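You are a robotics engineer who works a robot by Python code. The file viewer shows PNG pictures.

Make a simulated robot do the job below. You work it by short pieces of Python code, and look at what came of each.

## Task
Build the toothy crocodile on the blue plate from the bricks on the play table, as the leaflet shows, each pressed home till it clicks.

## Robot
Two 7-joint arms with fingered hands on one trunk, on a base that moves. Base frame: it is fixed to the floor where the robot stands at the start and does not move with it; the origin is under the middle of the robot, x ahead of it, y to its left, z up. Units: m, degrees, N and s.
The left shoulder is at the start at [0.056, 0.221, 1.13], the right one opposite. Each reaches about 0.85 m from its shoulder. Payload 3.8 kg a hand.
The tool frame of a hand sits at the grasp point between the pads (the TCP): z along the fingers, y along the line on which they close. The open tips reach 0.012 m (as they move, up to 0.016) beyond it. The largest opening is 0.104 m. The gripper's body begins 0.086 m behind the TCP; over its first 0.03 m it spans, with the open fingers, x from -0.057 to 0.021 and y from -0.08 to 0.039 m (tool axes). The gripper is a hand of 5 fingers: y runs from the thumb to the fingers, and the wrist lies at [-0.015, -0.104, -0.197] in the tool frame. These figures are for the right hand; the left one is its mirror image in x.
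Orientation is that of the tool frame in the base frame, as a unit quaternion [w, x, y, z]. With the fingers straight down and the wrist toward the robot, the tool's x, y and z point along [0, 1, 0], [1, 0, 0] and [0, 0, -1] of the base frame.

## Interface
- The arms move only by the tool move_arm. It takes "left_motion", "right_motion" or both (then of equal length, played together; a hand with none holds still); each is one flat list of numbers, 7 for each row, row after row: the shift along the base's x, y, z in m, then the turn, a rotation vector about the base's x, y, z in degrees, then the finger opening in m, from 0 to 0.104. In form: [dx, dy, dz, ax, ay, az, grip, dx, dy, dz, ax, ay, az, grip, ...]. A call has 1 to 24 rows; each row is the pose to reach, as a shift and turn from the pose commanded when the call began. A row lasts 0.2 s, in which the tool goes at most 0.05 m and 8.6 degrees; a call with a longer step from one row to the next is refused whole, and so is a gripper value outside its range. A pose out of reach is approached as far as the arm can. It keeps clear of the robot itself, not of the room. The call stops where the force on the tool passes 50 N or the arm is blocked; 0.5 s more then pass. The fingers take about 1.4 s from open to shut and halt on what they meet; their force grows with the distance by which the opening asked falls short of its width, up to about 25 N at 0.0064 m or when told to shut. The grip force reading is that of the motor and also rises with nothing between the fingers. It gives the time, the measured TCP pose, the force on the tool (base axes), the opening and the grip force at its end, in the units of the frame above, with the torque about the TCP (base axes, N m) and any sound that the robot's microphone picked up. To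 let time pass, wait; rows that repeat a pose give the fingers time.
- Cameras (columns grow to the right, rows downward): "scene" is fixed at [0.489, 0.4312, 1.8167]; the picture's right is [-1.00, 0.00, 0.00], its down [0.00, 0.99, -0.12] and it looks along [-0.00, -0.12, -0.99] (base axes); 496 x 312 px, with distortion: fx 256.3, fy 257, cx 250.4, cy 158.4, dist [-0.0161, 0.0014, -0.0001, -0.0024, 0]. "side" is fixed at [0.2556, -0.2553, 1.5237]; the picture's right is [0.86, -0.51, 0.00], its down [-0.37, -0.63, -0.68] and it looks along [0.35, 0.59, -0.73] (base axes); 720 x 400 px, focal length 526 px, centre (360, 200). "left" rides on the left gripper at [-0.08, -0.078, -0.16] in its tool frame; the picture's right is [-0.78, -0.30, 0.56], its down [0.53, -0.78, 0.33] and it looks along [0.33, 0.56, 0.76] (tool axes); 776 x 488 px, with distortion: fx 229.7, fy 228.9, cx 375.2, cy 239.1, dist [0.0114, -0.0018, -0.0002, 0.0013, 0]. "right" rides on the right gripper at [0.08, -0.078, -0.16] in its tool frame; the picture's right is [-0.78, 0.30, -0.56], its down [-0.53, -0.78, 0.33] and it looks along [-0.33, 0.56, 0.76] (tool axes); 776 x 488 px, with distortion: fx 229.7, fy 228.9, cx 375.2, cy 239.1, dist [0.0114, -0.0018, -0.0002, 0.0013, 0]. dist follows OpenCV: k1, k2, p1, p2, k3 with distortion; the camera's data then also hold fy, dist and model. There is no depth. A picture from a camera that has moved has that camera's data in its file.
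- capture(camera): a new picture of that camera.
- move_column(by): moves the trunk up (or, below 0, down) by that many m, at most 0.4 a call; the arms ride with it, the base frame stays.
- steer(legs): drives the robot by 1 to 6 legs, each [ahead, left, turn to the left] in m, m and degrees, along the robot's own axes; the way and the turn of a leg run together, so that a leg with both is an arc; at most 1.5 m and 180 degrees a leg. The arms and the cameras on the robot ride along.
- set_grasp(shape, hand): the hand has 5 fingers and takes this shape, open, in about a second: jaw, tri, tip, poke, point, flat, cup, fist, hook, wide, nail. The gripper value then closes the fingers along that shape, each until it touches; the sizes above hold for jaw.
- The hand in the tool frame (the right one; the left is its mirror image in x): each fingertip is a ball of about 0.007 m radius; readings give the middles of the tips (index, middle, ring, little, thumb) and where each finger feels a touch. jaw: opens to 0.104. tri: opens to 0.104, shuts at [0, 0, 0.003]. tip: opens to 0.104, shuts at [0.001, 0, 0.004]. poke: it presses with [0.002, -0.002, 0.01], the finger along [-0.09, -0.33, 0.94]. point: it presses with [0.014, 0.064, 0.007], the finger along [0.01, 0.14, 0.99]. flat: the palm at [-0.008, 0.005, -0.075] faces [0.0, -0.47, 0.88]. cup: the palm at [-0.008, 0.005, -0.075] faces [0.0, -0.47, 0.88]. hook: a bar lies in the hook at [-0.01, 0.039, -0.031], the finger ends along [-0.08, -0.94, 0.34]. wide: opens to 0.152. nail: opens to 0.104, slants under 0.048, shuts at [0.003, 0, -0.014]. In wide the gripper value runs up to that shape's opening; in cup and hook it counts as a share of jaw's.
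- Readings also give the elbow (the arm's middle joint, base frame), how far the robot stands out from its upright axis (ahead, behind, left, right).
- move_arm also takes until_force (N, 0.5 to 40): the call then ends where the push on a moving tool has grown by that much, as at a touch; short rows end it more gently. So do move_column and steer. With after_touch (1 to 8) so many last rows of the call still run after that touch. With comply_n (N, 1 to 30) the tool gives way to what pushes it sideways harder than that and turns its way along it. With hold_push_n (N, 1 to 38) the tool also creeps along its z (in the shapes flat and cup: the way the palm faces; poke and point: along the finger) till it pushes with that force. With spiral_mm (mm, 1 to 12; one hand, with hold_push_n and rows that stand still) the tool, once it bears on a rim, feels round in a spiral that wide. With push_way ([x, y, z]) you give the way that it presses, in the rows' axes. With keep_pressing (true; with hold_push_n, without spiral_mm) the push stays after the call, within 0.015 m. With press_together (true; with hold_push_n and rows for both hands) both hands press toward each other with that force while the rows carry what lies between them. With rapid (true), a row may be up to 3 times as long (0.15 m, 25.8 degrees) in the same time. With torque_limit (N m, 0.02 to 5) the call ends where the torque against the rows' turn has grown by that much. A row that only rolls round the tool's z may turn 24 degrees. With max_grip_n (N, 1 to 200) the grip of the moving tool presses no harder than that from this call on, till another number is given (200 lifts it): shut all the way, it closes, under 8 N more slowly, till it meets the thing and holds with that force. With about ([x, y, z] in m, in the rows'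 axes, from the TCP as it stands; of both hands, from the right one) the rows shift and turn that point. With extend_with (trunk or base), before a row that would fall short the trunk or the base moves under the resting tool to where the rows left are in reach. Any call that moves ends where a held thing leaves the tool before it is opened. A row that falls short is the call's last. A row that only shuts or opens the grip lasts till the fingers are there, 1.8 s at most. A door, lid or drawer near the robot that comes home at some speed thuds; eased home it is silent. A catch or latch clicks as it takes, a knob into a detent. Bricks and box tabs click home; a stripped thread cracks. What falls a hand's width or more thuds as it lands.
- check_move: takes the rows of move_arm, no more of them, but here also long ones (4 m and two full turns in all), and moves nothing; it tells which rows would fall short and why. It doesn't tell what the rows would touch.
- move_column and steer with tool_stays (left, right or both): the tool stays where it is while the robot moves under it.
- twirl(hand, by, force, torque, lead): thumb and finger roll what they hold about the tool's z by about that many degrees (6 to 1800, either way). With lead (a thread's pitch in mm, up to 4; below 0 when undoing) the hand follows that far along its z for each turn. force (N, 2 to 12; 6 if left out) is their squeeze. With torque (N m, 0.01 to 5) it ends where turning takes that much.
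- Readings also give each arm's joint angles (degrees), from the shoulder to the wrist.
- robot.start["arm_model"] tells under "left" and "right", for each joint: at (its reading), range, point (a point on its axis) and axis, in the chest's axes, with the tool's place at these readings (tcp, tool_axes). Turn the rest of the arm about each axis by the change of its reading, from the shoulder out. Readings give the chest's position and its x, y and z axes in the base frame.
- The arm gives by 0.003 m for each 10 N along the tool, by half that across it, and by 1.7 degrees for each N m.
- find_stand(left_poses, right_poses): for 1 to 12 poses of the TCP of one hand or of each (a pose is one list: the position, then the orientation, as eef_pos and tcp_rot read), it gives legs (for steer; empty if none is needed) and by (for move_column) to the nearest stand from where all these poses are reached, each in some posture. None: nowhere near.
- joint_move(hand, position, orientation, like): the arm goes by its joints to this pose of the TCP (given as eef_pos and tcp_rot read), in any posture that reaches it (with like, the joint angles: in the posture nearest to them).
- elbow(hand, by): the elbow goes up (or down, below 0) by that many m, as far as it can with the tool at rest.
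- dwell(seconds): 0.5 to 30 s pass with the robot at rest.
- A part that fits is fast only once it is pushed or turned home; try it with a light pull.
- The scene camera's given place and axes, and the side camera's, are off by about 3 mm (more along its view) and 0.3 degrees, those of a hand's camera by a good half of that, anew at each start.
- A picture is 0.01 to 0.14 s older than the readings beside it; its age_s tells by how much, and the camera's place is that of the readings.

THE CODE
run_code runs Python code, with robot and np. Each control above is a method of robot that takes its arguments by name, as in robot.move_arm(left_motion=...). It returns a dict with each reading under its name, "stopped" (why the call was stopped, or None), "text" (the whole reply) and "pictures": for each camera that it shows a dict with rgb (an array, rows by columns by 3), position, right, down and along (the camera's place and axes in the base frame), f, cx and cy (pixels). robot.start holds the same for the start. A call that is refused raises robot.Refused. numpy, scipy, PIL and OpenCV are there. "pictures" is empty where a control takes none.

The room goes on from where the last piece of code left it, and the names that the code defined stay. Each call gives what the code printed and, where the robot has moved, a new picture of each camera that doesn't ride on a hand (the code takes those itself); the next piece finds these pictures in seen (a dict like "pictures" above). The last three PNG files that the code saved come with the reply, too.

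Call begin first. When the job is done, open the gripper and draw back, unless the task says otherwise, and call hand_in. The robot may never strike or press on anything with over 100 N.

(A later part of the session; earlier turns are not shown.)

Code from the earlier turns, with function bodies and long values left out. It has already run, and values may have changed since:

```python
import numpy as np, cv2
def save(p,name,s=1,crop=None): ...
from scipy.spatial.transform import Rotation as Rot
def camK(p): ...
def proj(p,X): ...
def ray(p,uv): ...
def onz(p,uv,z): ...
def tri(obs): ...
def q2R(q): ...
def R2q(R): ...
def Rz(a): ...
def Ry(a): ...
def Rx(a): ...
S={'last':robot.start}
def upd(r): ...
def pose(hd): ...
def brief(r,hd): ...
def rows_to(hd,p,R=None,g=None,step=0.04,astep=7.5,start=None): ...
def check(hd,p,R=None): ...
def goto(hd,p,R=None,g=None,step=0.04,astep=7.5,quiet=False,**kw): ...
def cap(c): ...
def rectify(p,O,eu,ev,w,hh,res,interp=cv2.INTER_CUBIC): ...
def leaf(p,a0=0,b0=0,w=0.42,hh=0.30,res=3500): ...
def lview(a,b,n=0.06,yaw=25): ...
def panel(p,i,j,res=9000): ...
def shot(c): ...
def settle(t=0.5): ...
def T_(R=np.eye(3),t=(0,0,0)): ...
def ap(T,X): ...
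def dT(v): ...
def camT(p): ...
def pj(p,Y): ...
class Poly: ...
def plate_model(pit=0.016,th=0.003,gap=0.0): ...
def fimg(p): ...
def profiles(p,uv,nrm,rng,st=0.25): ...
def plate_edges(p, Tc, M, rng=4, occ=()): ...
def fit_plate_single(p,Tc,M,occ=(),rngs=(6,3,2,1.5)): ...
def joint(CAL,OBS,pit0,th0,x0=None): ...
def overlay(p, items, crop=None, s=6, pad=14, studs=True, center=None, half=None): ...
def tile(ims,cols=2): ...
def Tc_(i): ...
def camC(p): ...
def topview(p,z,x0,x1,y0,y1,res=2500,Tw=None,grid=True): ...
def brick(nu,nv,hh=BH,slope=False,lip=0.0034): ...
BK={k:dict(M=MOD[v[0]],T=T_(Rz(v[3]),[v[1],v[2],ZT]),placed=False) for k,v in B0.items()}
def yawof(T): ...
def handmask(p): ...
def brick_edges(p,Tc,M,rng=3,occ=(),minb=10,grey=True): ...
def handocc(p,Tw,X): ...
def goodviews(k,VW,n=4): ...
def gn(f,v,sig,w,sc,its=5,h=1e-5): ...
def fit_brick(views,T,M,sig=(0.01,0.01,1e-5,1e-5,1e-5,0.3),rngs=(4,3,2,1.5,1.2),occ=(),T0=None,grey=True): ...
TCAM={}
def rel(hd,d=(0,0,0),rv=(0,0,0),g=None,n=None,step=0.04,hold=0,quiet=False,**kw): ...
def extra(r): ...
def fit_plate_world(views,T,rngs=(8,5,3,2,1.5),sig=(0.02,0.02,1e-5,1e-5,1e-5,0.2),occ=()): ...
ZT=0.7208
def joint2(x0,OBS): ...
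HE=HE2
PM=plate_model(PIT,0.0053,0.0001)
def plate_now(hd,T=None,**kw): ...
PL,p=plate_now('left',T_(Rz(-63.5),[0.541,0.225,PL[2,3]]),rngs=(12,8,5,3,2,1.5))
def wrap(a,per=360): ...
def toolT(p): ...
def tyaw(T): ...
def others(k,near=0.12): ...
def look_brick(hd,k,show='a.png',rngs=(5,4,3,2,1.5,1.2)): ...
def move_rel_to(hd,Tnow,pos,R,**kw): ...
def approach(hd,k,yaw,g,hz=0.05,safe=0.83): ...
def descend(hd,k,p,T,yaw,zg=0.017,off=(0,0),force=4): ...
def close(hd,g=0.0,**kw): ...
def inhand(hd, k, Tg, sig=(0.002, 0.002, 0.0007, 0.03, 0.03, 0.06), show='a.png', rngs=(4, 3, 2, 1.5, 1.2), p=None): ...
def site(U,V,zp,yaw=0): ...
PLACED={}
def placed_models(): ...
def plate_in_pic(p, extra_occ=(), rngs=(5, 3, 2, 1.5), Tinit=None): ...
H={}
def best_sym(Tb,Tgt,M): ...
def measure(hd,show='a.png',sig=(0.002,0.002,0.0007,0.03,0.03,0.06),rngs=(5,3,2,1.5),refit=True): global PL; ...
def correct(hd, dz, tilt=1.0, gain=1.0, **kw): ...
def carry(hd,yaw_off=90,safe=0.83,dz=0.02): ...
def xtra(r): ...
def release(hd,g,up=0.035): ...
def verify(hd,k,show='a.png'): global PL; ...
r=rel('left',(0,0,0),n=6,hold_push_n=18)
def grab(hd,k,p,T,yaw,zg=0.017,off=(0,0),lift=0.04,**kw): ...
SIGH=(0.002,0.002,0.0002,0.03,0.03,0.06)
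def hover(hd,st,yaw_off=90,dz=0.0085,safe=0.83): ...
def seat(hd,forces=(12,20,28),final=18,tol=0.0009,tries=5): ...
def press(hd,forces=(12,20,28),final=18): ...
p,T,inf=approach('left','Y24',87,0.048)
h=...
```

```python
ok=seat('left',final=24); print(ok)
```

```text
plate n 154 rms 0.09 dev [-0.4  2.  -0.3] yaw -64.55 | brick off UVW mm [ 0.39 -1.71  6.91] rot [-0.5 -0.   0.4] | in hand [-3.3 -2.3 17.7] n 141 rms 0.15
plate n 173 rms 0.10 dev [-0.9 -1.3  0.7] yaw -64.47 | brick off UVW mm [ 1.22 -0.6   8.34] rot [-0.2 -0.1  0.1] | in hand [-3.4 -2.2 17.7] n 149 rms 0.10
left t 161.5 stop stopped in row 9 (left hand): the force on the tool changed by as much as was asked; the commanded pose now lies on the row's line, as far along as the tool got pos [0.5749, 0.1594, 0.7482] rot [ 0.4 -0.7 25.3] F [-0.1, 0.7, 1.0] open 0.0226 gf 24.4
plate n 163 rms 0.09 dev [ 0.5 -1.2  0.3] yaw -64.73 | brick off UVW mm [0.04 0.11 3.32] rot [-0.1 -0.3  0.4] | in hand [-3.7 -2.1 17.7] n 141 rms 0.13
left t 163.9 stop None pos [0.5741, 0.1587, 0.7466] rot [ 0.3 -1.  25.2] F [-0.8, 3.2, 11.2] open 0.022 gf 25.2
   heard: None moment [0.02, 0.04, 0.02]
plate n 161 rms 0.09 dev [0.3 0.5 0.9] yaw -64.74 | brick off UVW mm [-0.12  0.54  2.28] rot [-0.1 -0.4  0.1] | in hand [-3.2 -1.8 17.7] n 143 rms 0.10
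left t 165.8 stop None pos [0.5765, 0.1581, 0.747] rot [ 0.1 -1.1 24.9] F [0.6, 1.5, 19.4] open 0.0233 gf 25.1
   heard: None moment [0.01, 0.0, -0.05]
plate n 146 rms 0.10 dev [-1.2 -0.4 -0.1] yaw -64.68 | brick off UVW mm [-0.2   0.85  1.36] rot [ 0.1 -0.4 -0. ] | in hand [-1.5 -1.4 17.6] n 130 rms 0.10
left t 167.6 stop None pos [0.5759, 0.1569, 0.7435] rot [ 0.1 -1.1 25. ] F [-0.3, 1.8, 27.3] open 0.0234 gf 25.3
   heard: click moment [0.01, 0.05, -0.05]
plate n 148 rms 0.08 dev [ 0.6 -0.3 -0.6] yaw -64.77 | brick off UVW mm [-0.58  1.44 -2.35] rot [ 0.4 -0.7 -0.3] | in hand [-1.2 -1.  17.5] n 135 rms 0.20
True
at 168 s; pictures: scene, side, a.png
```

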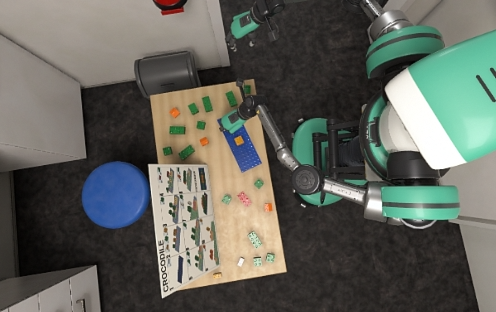

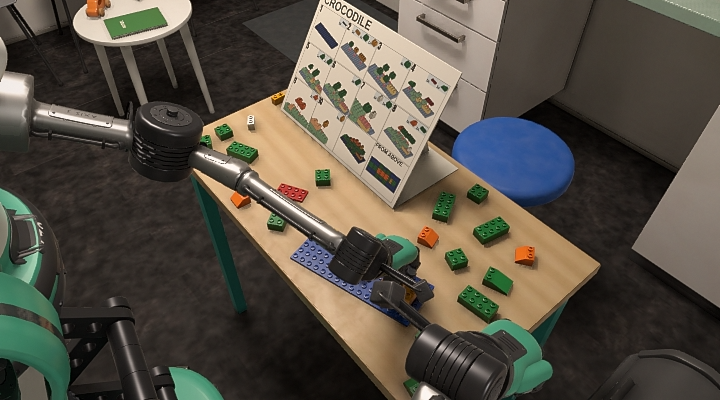

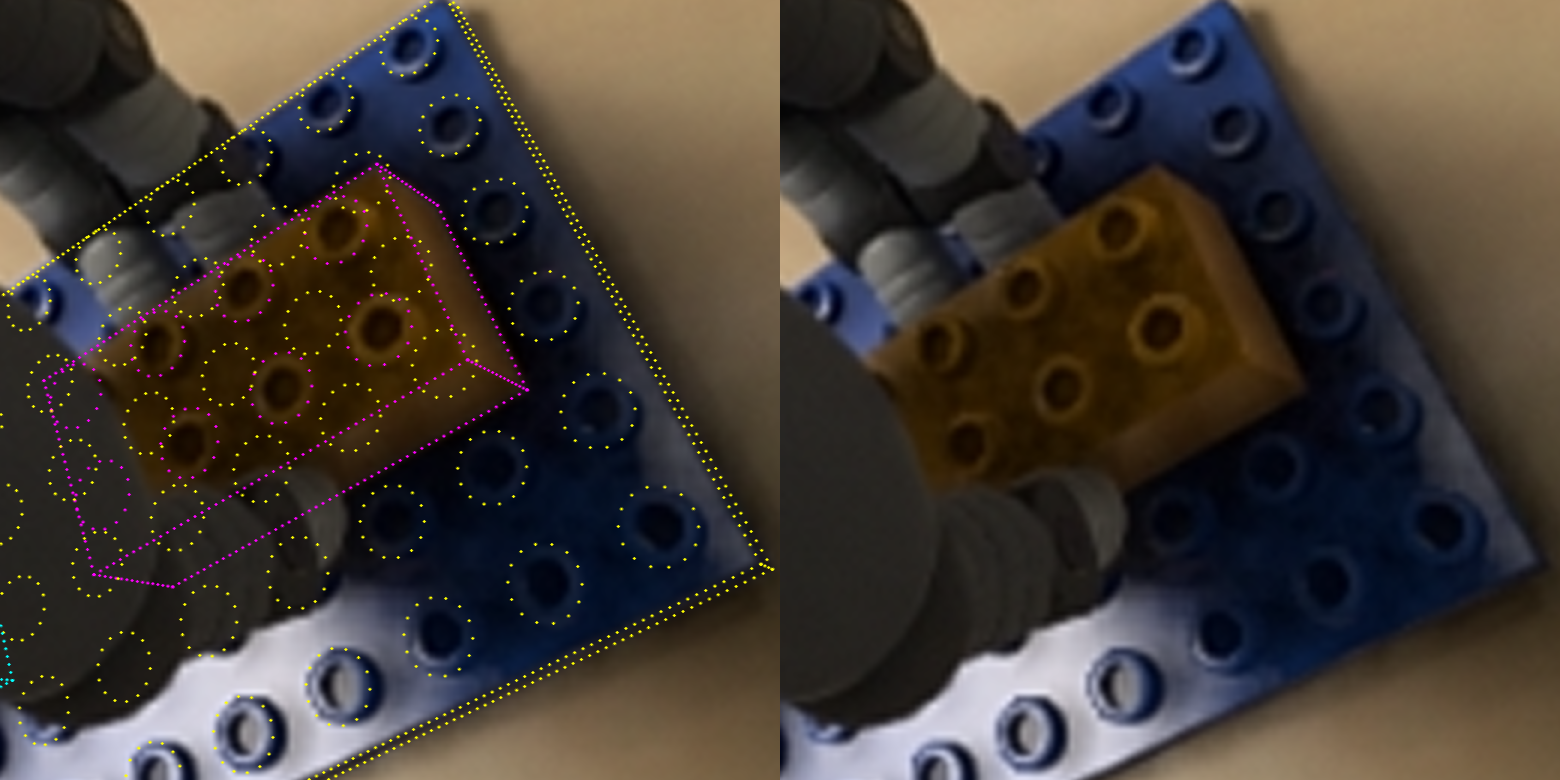

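```python
release('left',0.044)
rel('left',(-0.02,0.05,0.0)); settle()
pv=verify('left','Y24',show='c.png')
p,T,inf=approach('left','G22d',46.5,0.052)
h=grab('left','G22d',p,T,46.5)
if h: h=hover('left',site(-4,0,0))
```

```text
left t 170.7 stop None pos [0.5744, 0.1582, 0.7425] rot [ 0.4 -0.6 25.1] F [0.3, 0.0, -0.4] open 0.0436 gf 0.1
{}
left t 172.9 stop None pos [0.5533, 0.2087, 0.7783] rot [ 0.2 -0.7 25.1] F [0.9, 0.2, -0.5] open 0.0436 gf 0.0
verify Y24 height off 0.19 mm rot [-0.5  0.2  0. ] n 201 rms 0.15 | plate [0.5402 0.2259] -64.15 272 0.15
left t 176.6 stop None pos [0.4611, 0.4076, 0.7725] rot [ 0.1  0.3 46.7] F [0.3, 0.2, 0.0] open 0.0507 gf 0.0
G22d seen [0.4584 0.4114] 46.4 shift mm [-0.2  0.3] n 102 rms 0.42 score 46
left t 179.1 stop None pos [0.4577, 0.4125, 0.7371] rot [ 0.1  0.2 46.2] F [0.5, -0.5, -0.3] open 0.0507 gf 0.0
G22d seen [0.4593 0.4101] 46.3 shift mm [ 0.9 -1.3] n 126 rms 0.35 score 46
left t 181.8 stop None pos [0.4576, 0.4123, 0.7372] rot [ 0.1  0.2 46.1] F [-0.7, 0.6, -0.2] open 0.0232 gf 25.7
tips [[-0.0085, 0.0188, 0.0043], [0.0096, 0.0181, 0.004], [0.0, -0.0223, 0.0032]] touch [[-0.0084, 0.0138, 0.0041], [0.0094, 0.0137, 0.0035], None, None, [-0.0005, -0.0174, 0.0033]]
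start in hand [-1.2 -0.1 16.4]
left t 183.0 stop None pos [0.4576, 0.414, 0.7769] rot [ 0.1  0.2 46.1] F [0.0, 0.1, 0.6] open 0.0232 gf 25.0
in hand [-0.8 -0.9 16.4] tilt [-0.1 -0.4] yaw 2.7 n 112 rms 0.19 sd [0.36 0.25 0.2 ] [0.7 0.9 0.5]
left t 186.8 stop None pos [0.5106, 0.2838, 0.7789] rot [ 0.   0.2 23.3] F [0.6, 0.1, -0.9] open 0.0222 gf 25.2
plate n 251 rms 0.07 dev [-0.3  0.1 -1. ] yaw -64.21 | brick off UVW mm [ 1.35 -2.6  36.11] rot [-0.8  0.9 -1. ] | in hand [-1.4 -1.2 16.4] n 93 rms 0.27
plate n 241 rms 0.07 dev [-1.   0.7 -0.9] yaw -64.17 | brick off UVW mm [ 0.1   1.66 15.43] rot [ 0.5 -0.1 -1. ] | in hand [-1.8 -0.9 16.4] n 84 rms 0.35
at 188 s; pictures: scene, side, c.png, b.png, a.png
```

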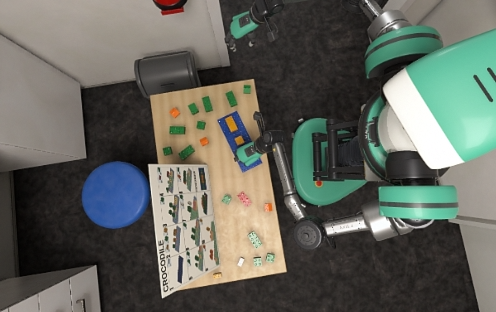

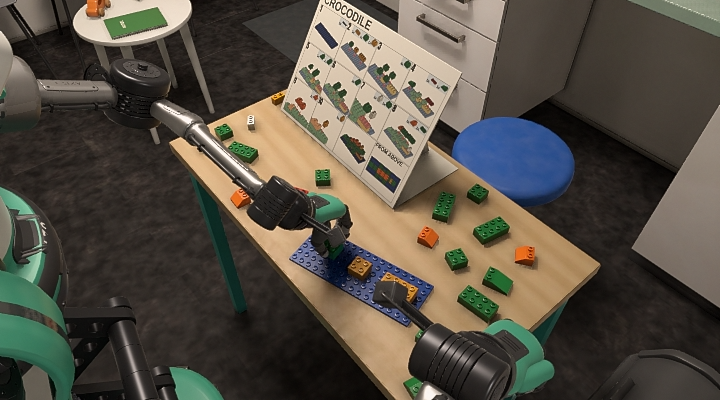

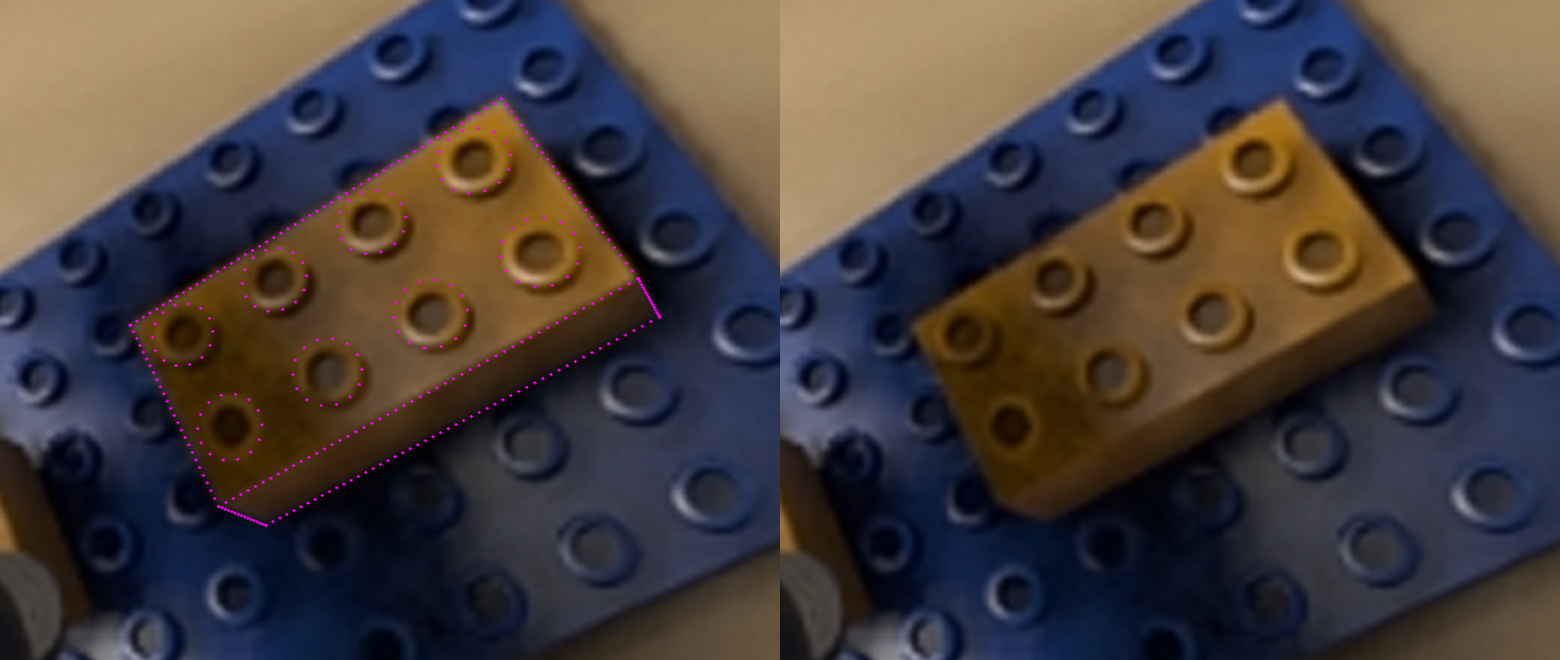

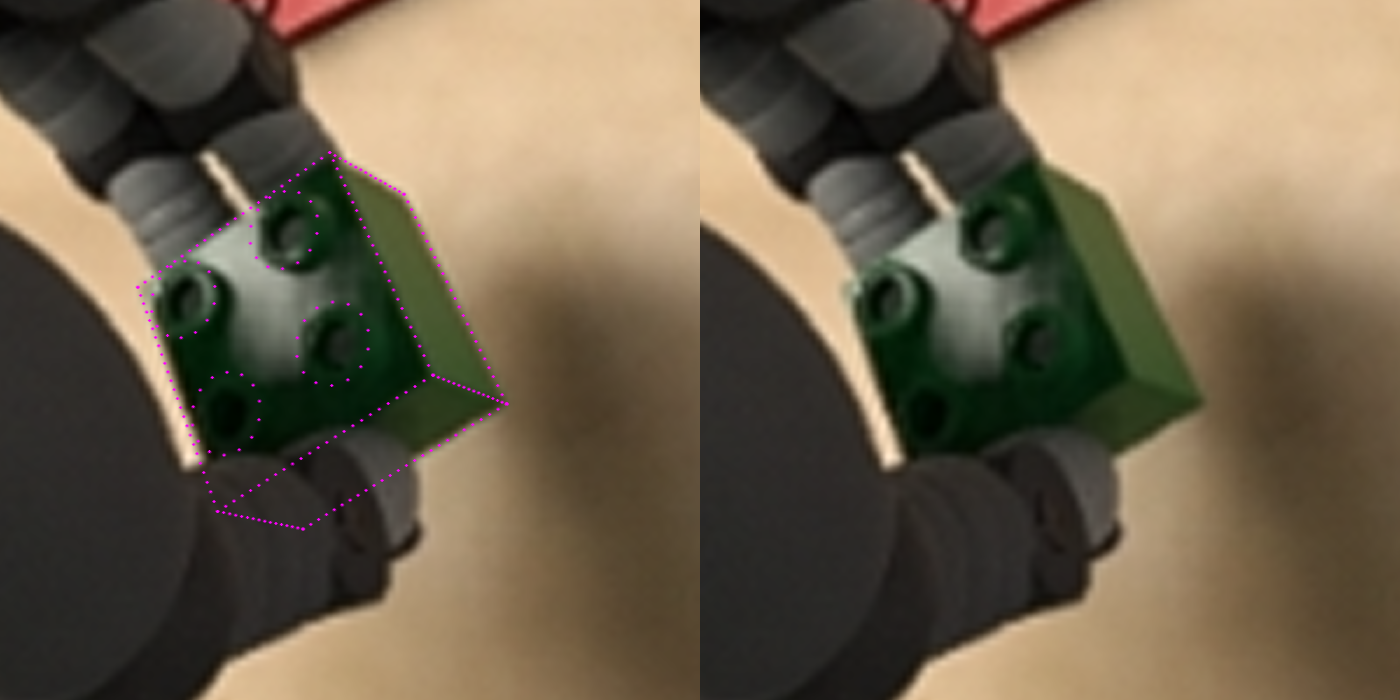

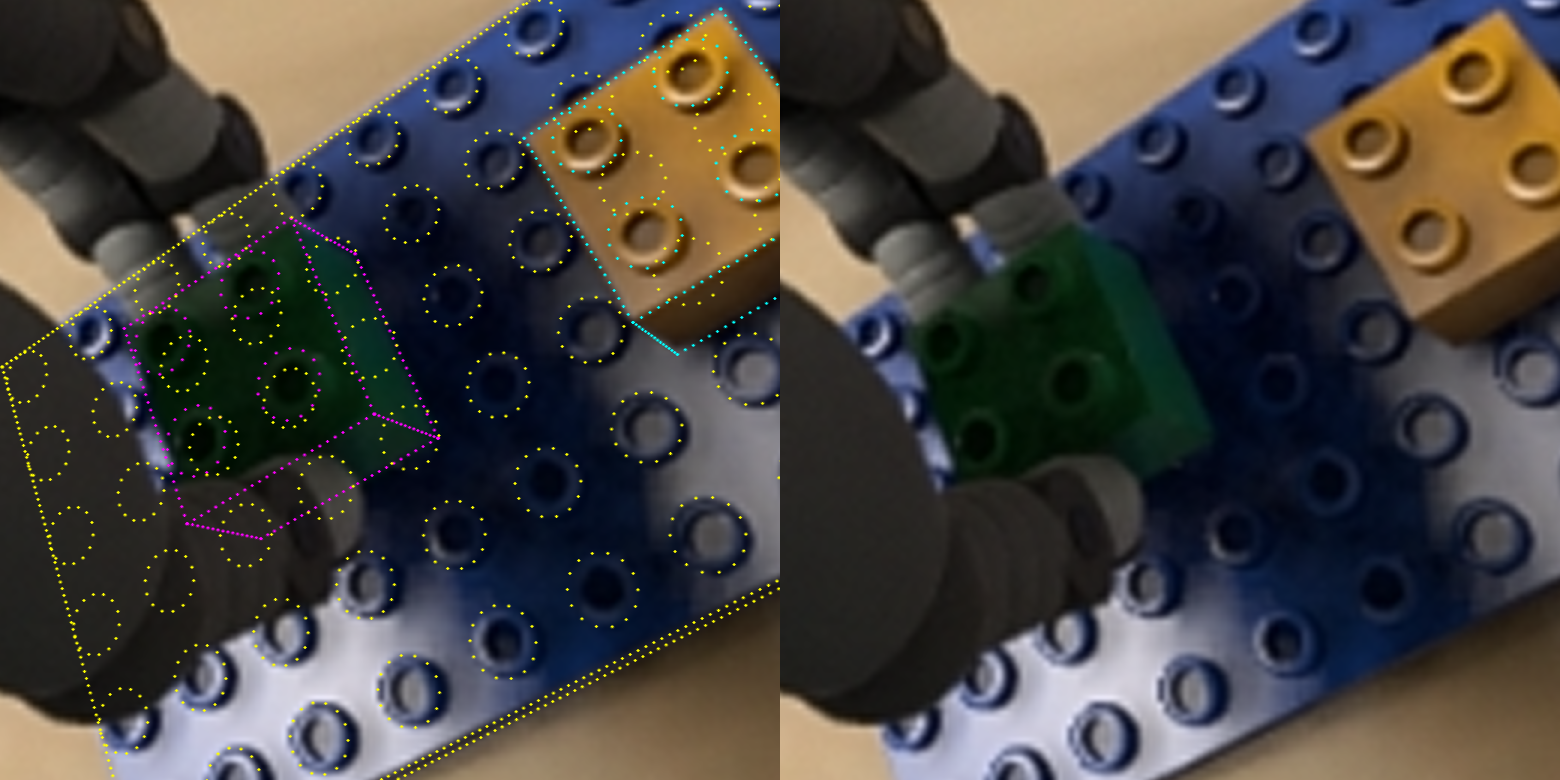

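```python
_ov=overlay
def overlay(p,items,gamma=0.7,**kw):
    q=dict(p); q['rgb']=(255*(p['rgb']/255.)**gamma).astype(np.uint8); return _ov(q,items,**kw)
def brick_edges_wrap(f):
    def g(p,Tc,M,rng=3,occ=(),minb=7,grey=True): return f(p,Tc,M,rng,occ,minb,grey)
    return g
brick_edges=brick_edges_wrap(brick_edges)
SIGH=(0.0009,0.0009,0.0002,0.015,0.015,0.015)
_grab=grab
def grab(hd,*a,**kw):
    h=_grab(hd,*a,**kw)
    if h: h['Tg0']=h['Tg'].copy()
    return h
H['left']['Tg0']=H['left']['Tg'].copy()
ok=seat('left',final=18); print(ok)
if ok:
    release('left',0.044); rel('left',(-0.02,0.05,0.0),quiet=True); settle(); pv=verify('left','G22d',show='c.png')
```

```text
plate n 235 rms 0.06 dev [ 0.5 -0.9 -1.9] yaw -64.28 | brick off UVW mm [-0.39  0.22  7.42] rot [ 0.2 -0.   0.2] | in hand [-1.7 -1.  16.4] n 90 rms 0.30
left t 191.8 stop stopped in row 7 (left hand): the force on the tool changed by as much as was asked; the commanded pose now lies on the row's line, as far along as the tool got pos [0.5103, 0.2866, 0.7463] rot [ 0.  -0.5 25.2] F [-0.4, 0.7, 1.5] open 0.0211 gf 24.7
plate n 228 rms 0.07 dev [ 0.3  0.4 -0.4] yaw -64.15 | brick off UVW mm [-0.15 -0.12  3.97] rot [ 0.4 -0.1  0.5] | in hand [-1.8 -0.9 16.4] n 91 rms 0.36
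left t 194.2 stop None pos [0.5115, 0.2855, 0.7419] rot [-0.2 -0.5 25.3] F [0.4, 1.5, 9.9] open 0.0211 gf 25.0
   heard: click moment [0.05, 0.02, -0.01]
left t 195.6 stop None pos [0.5117, 0.2856, 0.7416] rot [-0.6 -0.7 25.3] F [0.1, 1.4, 18.4] open 0.0215 gf 25.1
   heard: None
plate n 223 rms 0.08 dev [-1.1 -0.4 -2.1] yaw -64.06 | brick off UVW mm [-0.65  0.96 -1.26] rot [ 0.3 -0.6 -0.3] | in hand [-0.5 -1.2 16.4] n 88 rms 0.11
True
left t 198.5 stop None pos [0.5106, 0.2871, 0.7425] rot [ 0.  -0.3 25.3] F [0.2, 0.1, 0.1] open 0.045 gf 0.0
{}
verify G22d height off -0.12 mm rot [0.  0.1 0.2] n 80 rms 0.41 | plate [0.5382 0.2267] -63.85 277 0.07
at 201 s; pictures: scene, side, a.png, c.png
```

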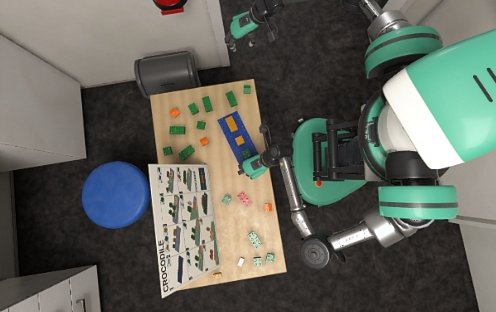

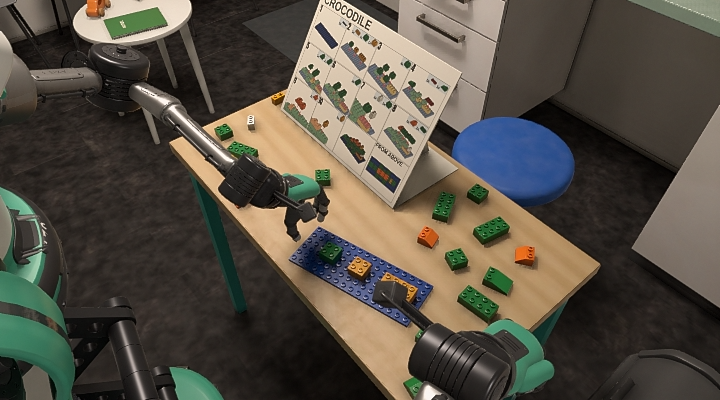

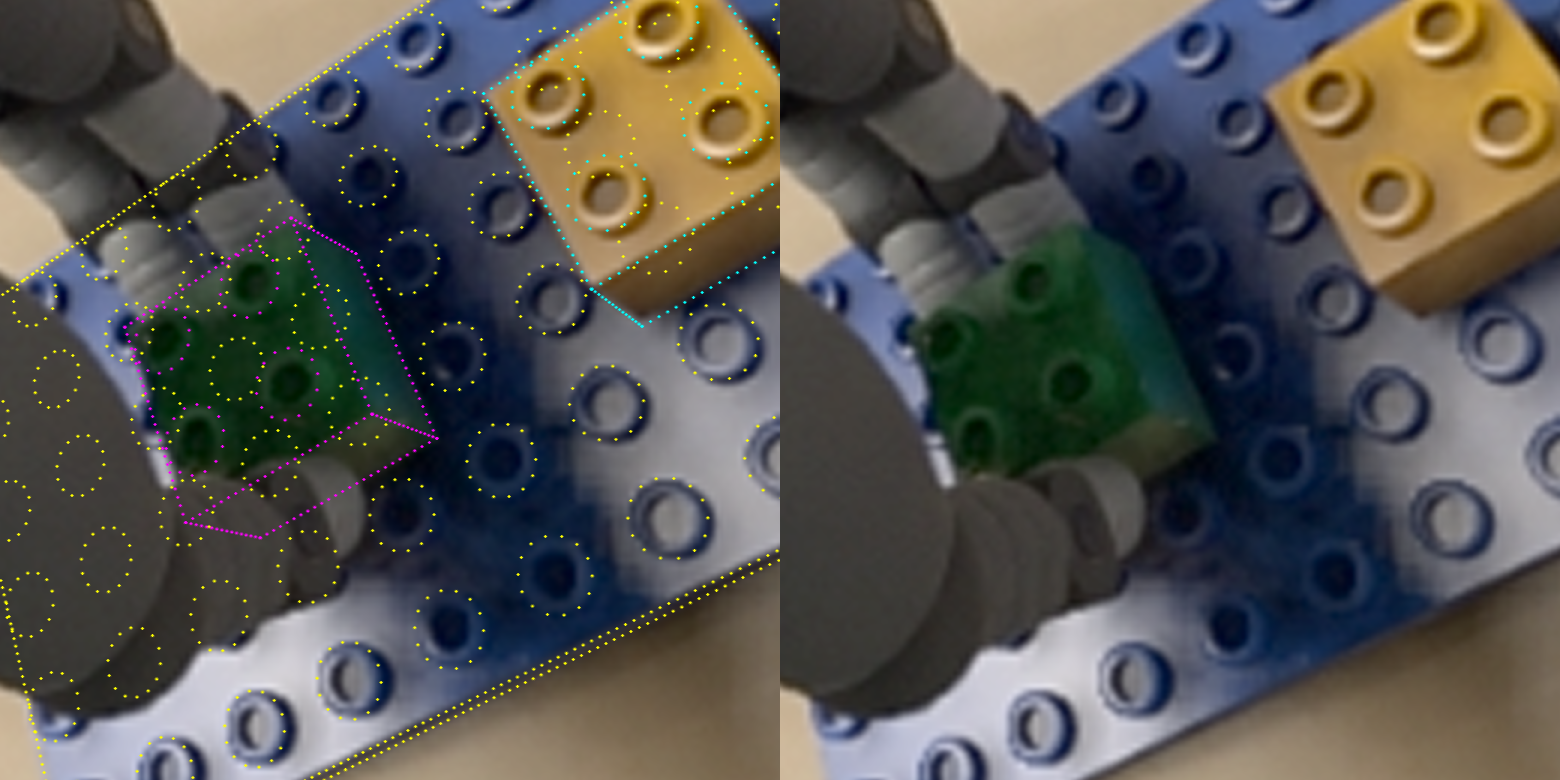

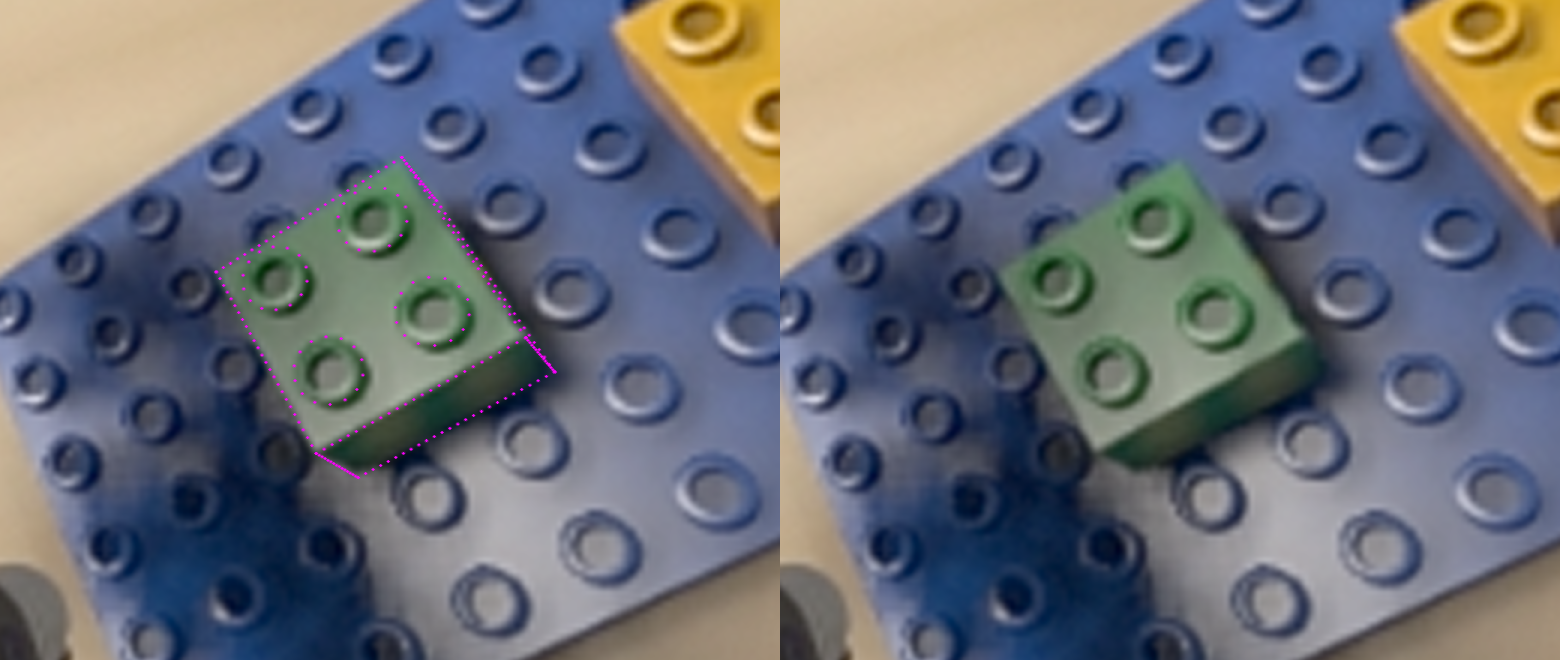

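```python
def correct(hd,dz,tilt=1.0,gain=1.0,bias=(0,0),**kw):
    h=H[hd]; Tp=h['Tp']; Rw=Tp[:3,:3]
    rv=-(Rw@(h['rv']*np.array([tilt,tilt,1])))
    Rm=Rot.from_rotvec(rv,degrees=True).as_matrix()
    db=Rw@((np.array([bias[0],bias[1],dz])-h['d'])*np.array([gain,gain,1]))
    arm=h['Tb'][:3,3]-h['Tt'][:3,3]
    return rel(hd,db-(Rm@arm-arm),rv,**kw)
def hover(hd,st,yaw_off=90,safe=0.83,bias=(0,0),dz=0.016):
    H[hd]['site']=st
    if not carry(hd,yaw_off,safe,dz=max(0.02,dz-0.005)): return None
    h=measure(hd,show=None,sig=SIGH)
    if h['pn']<60 or h['pe']>0.4 or np.linalg.norm(h['d'][:2])>0.008: print('CHECK: plate fit or offset odd'); save(h['p'],'c.png',2); return None
    correct(hd,dz,tilt=0.7,quiet=True,bias=bias); settle()
    h=measure(hd,show='a.png',sig=SIGH); return h
def lower(hd,dz,bias=(0,0)):
    correct(hd,H[hd]['d'][2],tilt=0.3,quiet=True,bias=bias)
    r=rel(hd,(0,0,dz-H[hd]['d'][2]),step=0.003,until_force=3,quiet=True)
    if r['stopped']: print('touched on the way down',r[hd+'_contact_force'],r.get(hd+'_touch'))
    settle(); return measure(hd,sig=SIGH)
p,T,inf=approach('left','G22a',63,0.052)
h=grab('left','G22a',p,T,63)
if h: h=hover('left',site(-2,2,0),bias=(0,0.003),dz=0.028)
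```

```text
left t 204.7 stop None pos [0.5922, 0.4743, 0.7714] rot [ 0.  -0.2 62.7] F [1.3, -0.3, -0.1] open 0.0504 gf 0.0
G22a seen [0.5942 0.4757] -25.5 shift mm [0.1 0.3] n 146 rms 0.32 score 71
left t 207.4 stop None pos [0.593, 0.4768, 0.7378] rot [-0.2 -0.2 64.8] F [-0.9, -0.6, 0.1] open 0.0504 gf 0.1
G22a seen [0.5938 0.4755] -26.2 shift mm [-0.4 -0.2] n 159 rms 0.32 score 64
left t 209.8 stop None pos [0.5929, 0.4768, 0.7379] rot [-0.2 -0.2 64.8] F [0.1, -0.4, 0.0] open 0.0235 gf 25.0
tips [[-0.009, 0.019, 0.0044], [0.0091, 0.0175, 0.0038], [0.0002, -0.022, 0.0031]] touch [[-0.0095, 0.0144, 0.004], [0.0087, 0.014, 0.0038], None, None, [0.0004, -0.0176, 0.0031]]
start in hand [-1.2 -0.9 17.1]
left t 211.1 stop None pos [0.593, 0.4772, 0.7771] rot [-0.2 -0.2 64.8] F [0.0, 0.5, 0.2] open 0.0226 gf 25.4
in hand [-1.1 -1.3 17.1] tilt [0.7 0.4] yaw -89.3 n 112 rms 0.10 sd [0.25 0.35 0.2 ] [0.9 0.7 0.5]
left t 215.3 stop None pos [0.5536, 0.2715, 0.7804] rot [-0.1 -0.1 25.4] F [-0.1, 0.0, 0.1] open 0.0226 gf 25.1
plate n 255 rms 0.33 dev [-0.5 -0.2  0. ] yaw -63.62 | brick off UVW mm [ 0.81  0.72 36.85] rot [-0.9 -0.7 -0.4] | in hand [-1.2 -1.4 17.1] n 108 rms 0.15
plate n 238 rms 0.39 dev [ 0.1 -0.2  0.8] yaw -63.56 | brick off UVW mm [-0.63  2.5  28.7 ] rot [-0.2 -0.6 -0. ] | in hand [-1.3 -1.5 17.1] n 108 rms 0.17
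at 217 s; pictures: scene, side, b.png, a.png
```

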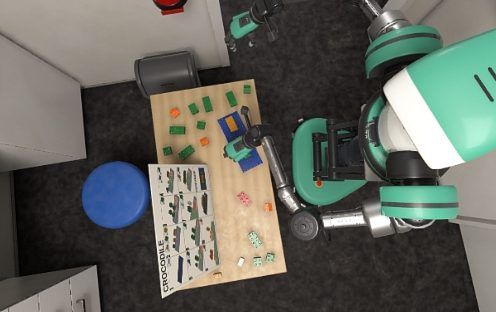

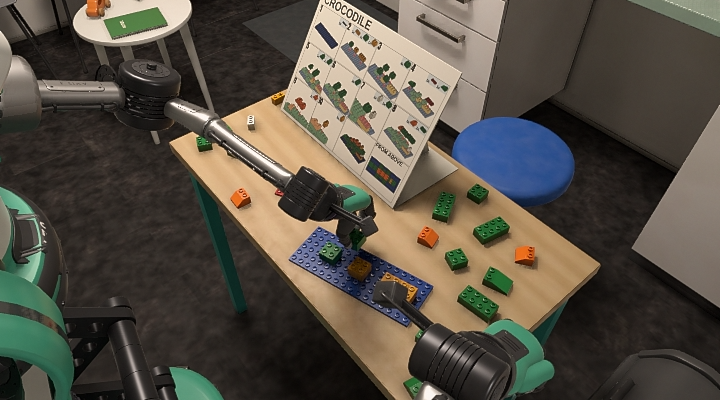

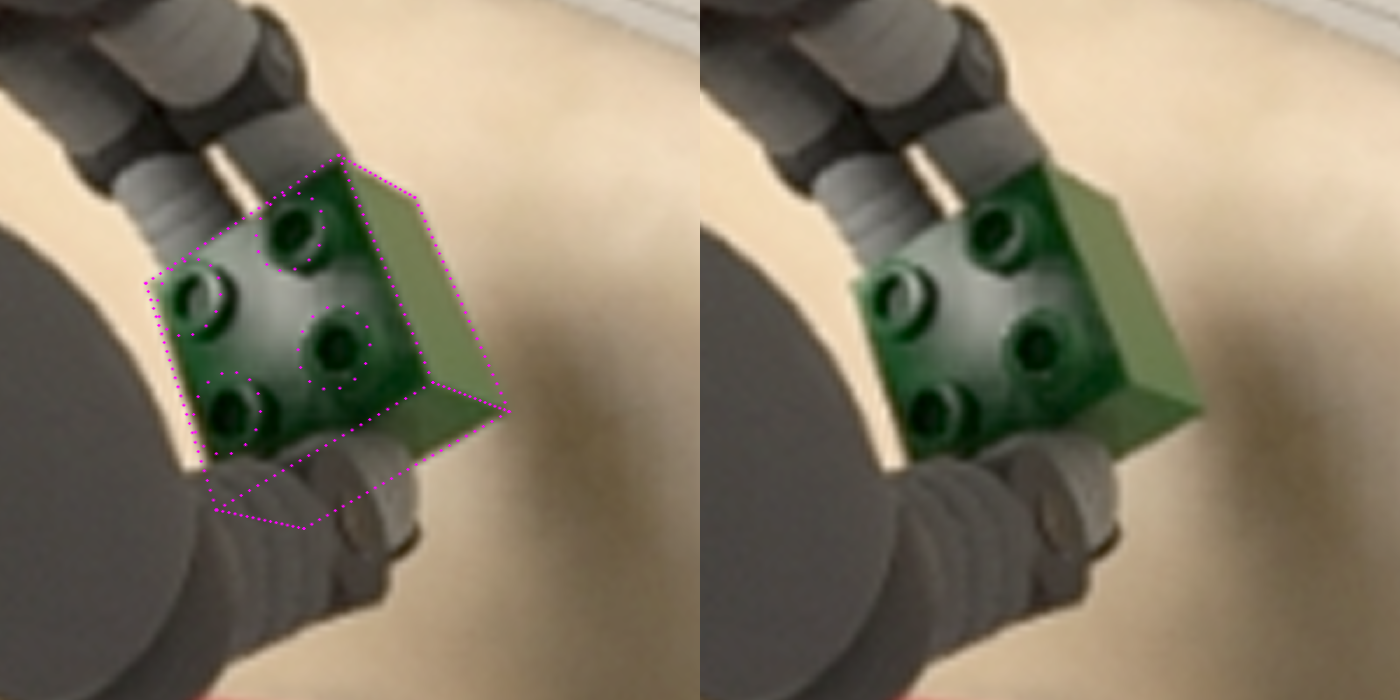

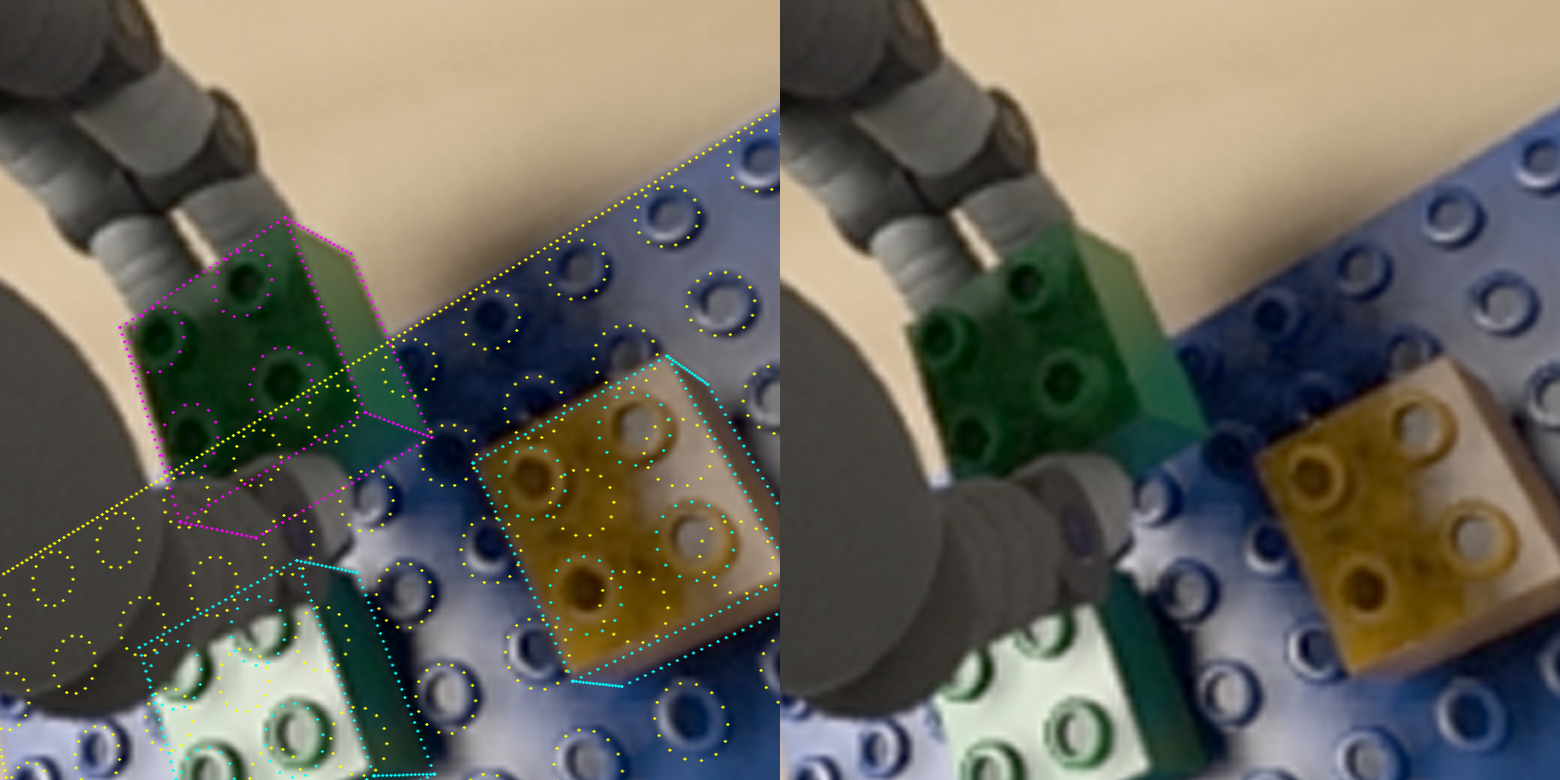

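```python
def plate_in_pic(p,extra_occ=(),rngs=(5,3,2,1.5),Tinit=None,skip=None):
    T0=(PL if Tinit is None else Tinit).copy(); v=np.zeros(6); Ci=np.linalg.inv(camC(p))
    sig=(0.02,0.02,0.0009,0.003,0.003,0.2)
    for it,rng in enumerate(list(rngs)+[1.2]):
        Tc=Ci@T0@dT(v)
        X,uv,n,eid=plate_edges(p,Tc,PM,rng,placed_models()+list(extra_occ))
        Xs,uvs,ns,ws=[X],[uv],[n],[np.where(X[:,2]<-1e-3,0.3,1.0)]; npl=len(X)
        if rng<=3:
            for k,Tk in PLACED.items():
                if k==skip: continue
                Ti=np.linalg.inv(Tk)
                occ=[(BK[j]['M'],Ti@Tj) for j,Tj in PLACED.items() if j!=k]+[(Mo,Ti@To) for Mo,To in extra_occ]
                X,uv,n,eid,w=brick_edges(p,Tc@Tk,BK[k]['M'],min(rng,2),occ,minb=12,grey=True)
                if len(X): Xs.append(ap(Tk,X));uvs.append(uv);ns.append(n);ws.append(w*0.5*np.where(X[:,2]<1e-4,0.4,1))
        X,uv,n,w=np.vstack(Xs),np.vstack(uvs),np.vstack(ns),np.concatenate(ws)
        f=lambda v:((pj(p,ap(Ci@T0@dT(v),X))-uv)*n).sum(1)
        v,C=gn(f,v,sig,w,max(0.35,rng*0.35))
    e=f(v); return T0@dT(v),len(e),np.median(abs(e))*1.48
_v=verify
def verify(hd,k,show='a.png'):
    global PL
    p=shot(hd); Tp,n,e=plate_in_pic(p,[(BK[k]['M'],PLACED[k])],skip=k); M=BK[k]['M']
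    Tcam=np.linalg.inv(Tp)@camC(p)
    occ=[(BK[j]['M'],T) for j,T in PLACED.items() if j!=k]
    T,inf=fit_brick([(p,Tcam)],PLACED[k],M,sig=(1e-5,1e-5,0.003,0.01,0.01,0.01),rngs=(2,1.5,1.2),occ=occ,grey=k!='W12')
    print('verify',k,'height off %.2f mm'%(inf['v'][2]*1000),'rot',np.degrees(inf['v'][3:]).round(1),'n',inf['n'],'rms %.2f'%inf['rms'],'| plate',Tp[:2,3].round(4),'%.2f'%yawof(Tp),n,'%.2f'%e)
    PL=T_(Rz(yawof(Tp)),[Tp[0,3],Tp[1,3],PL[2,3]])
    for j in PLACED: BK[j]['T']=PL@PLACED[j]
    Ci=np.linalg.inv(Tcam); c=pj(p,(Ci@PLACED[k])[None,:3,3])[0]
    p['ov']=np.hstack([overlay(p,[(M,Ci@PLACED[k],(255,0,255))],center=c,half=(65,55),s=6),overlay(p,[],center=c,half=(65,55),s=6)])
    if show: save(p['ov'],show)
    return p
SH=0.004
h=measure('left',sig=SIGH,show='b.png')
h=lower('left',0.011,bias=(0,0.0025))
ok=seat('left',final=18); print(ok)
if ok:
    release('left',0.040); rel('left',(-0.02,0.05,0.0),quiet=True); settle(); pv=verify('left','G22a',show='c.png')
```

```text
plate n 669 rms 0.25 dev [0.6 0.2 0.7] yaw -63.91 | brick off UVW mm [-0.88  1.56 28.97] rot [-0.  -0.6  0.4] | in hand [-1.3 -1.5 17.1] n 111 rms 0.17
plate n 642 rms 0.23 dev [-1.1 -0.1 -1.4] yaw -63.83 | brick off UVW mm [ 1.15  1.63 10.99] rot [-0.  -0.3  0.1] | in hand [-1.3 -1.5 17.1] n 102 rms 0.21
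plate n 673 rms 0.21 dev [-0.   1.2 -0.7] yaw -63.70 | brick off UVW mm [-0.19 -0.48  8.03] rot [ 0.1 -0.2 -0.1] | in hand [-1.  -1.8 17.1] n 100 rms 0.30
left t 223.3 stop stopped in row 8 (left hand): the force on the tool changed by as much as was asked; the commanded pose now lies on the row's line, as far along as the tool got pos [0.5517, 0.2722, 0.7462] rot [ 0.6 -0.7 25.6] F [-0.1, -0.9, 0.8] open 0.0223 gf 25.3
plate n 640 rms 0.21 dev [ 0.6 -1.3 -0.3] yaw -63.62 | brick off UVW mm [-0.56  0.54  2.62] rot [ 0.2 -0.2 -0.3] | in hand [-1.1 -1.5 17.1] n 83 rms 0.18
left t 225.7 stop None pos [0.5527, 0.2717, 0.7425] rot [ 0.4 -1.1 25.6] F [-1.0, 1.5, 11.3] open 0.0225 gf 25.3
   heard: click moment [-0.04, 0.02, 0.06]
left t 227.1 stop None pos [0.5528, 0.2718, 0.7421] rot [ 0.2 -1.1 25.6] F [-1.6, 1.8, 16.7] open 0.0229 gf 24.6
   heard: None
plate n 652 rms 0.20 dev [0.3 0.3 1.2] yaw -63.63 | brick off UVW mm [-1.16  1.   -1.74] rot [ 0.3 -0.2 -2.7] | in hand [-0.1 -1.5 17.1] n 78 rms 0.39
True
left t 229.8 stop None pos [0.5513, 0.2714, 0.7419] rot [ 0.7 -0.8 25.6] F [0.5, -0.7, 0.0] open 0.0408 gf 0.0
{}
verify G22a height off -0.02 mm rot [-0.  -0.3  0.1] n 111 rms 0.38 | plate [0.5371 0.2285] -63.54 645 0.20
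at 232 s; pictures: scene, side, b.png, a.png, c.png
```

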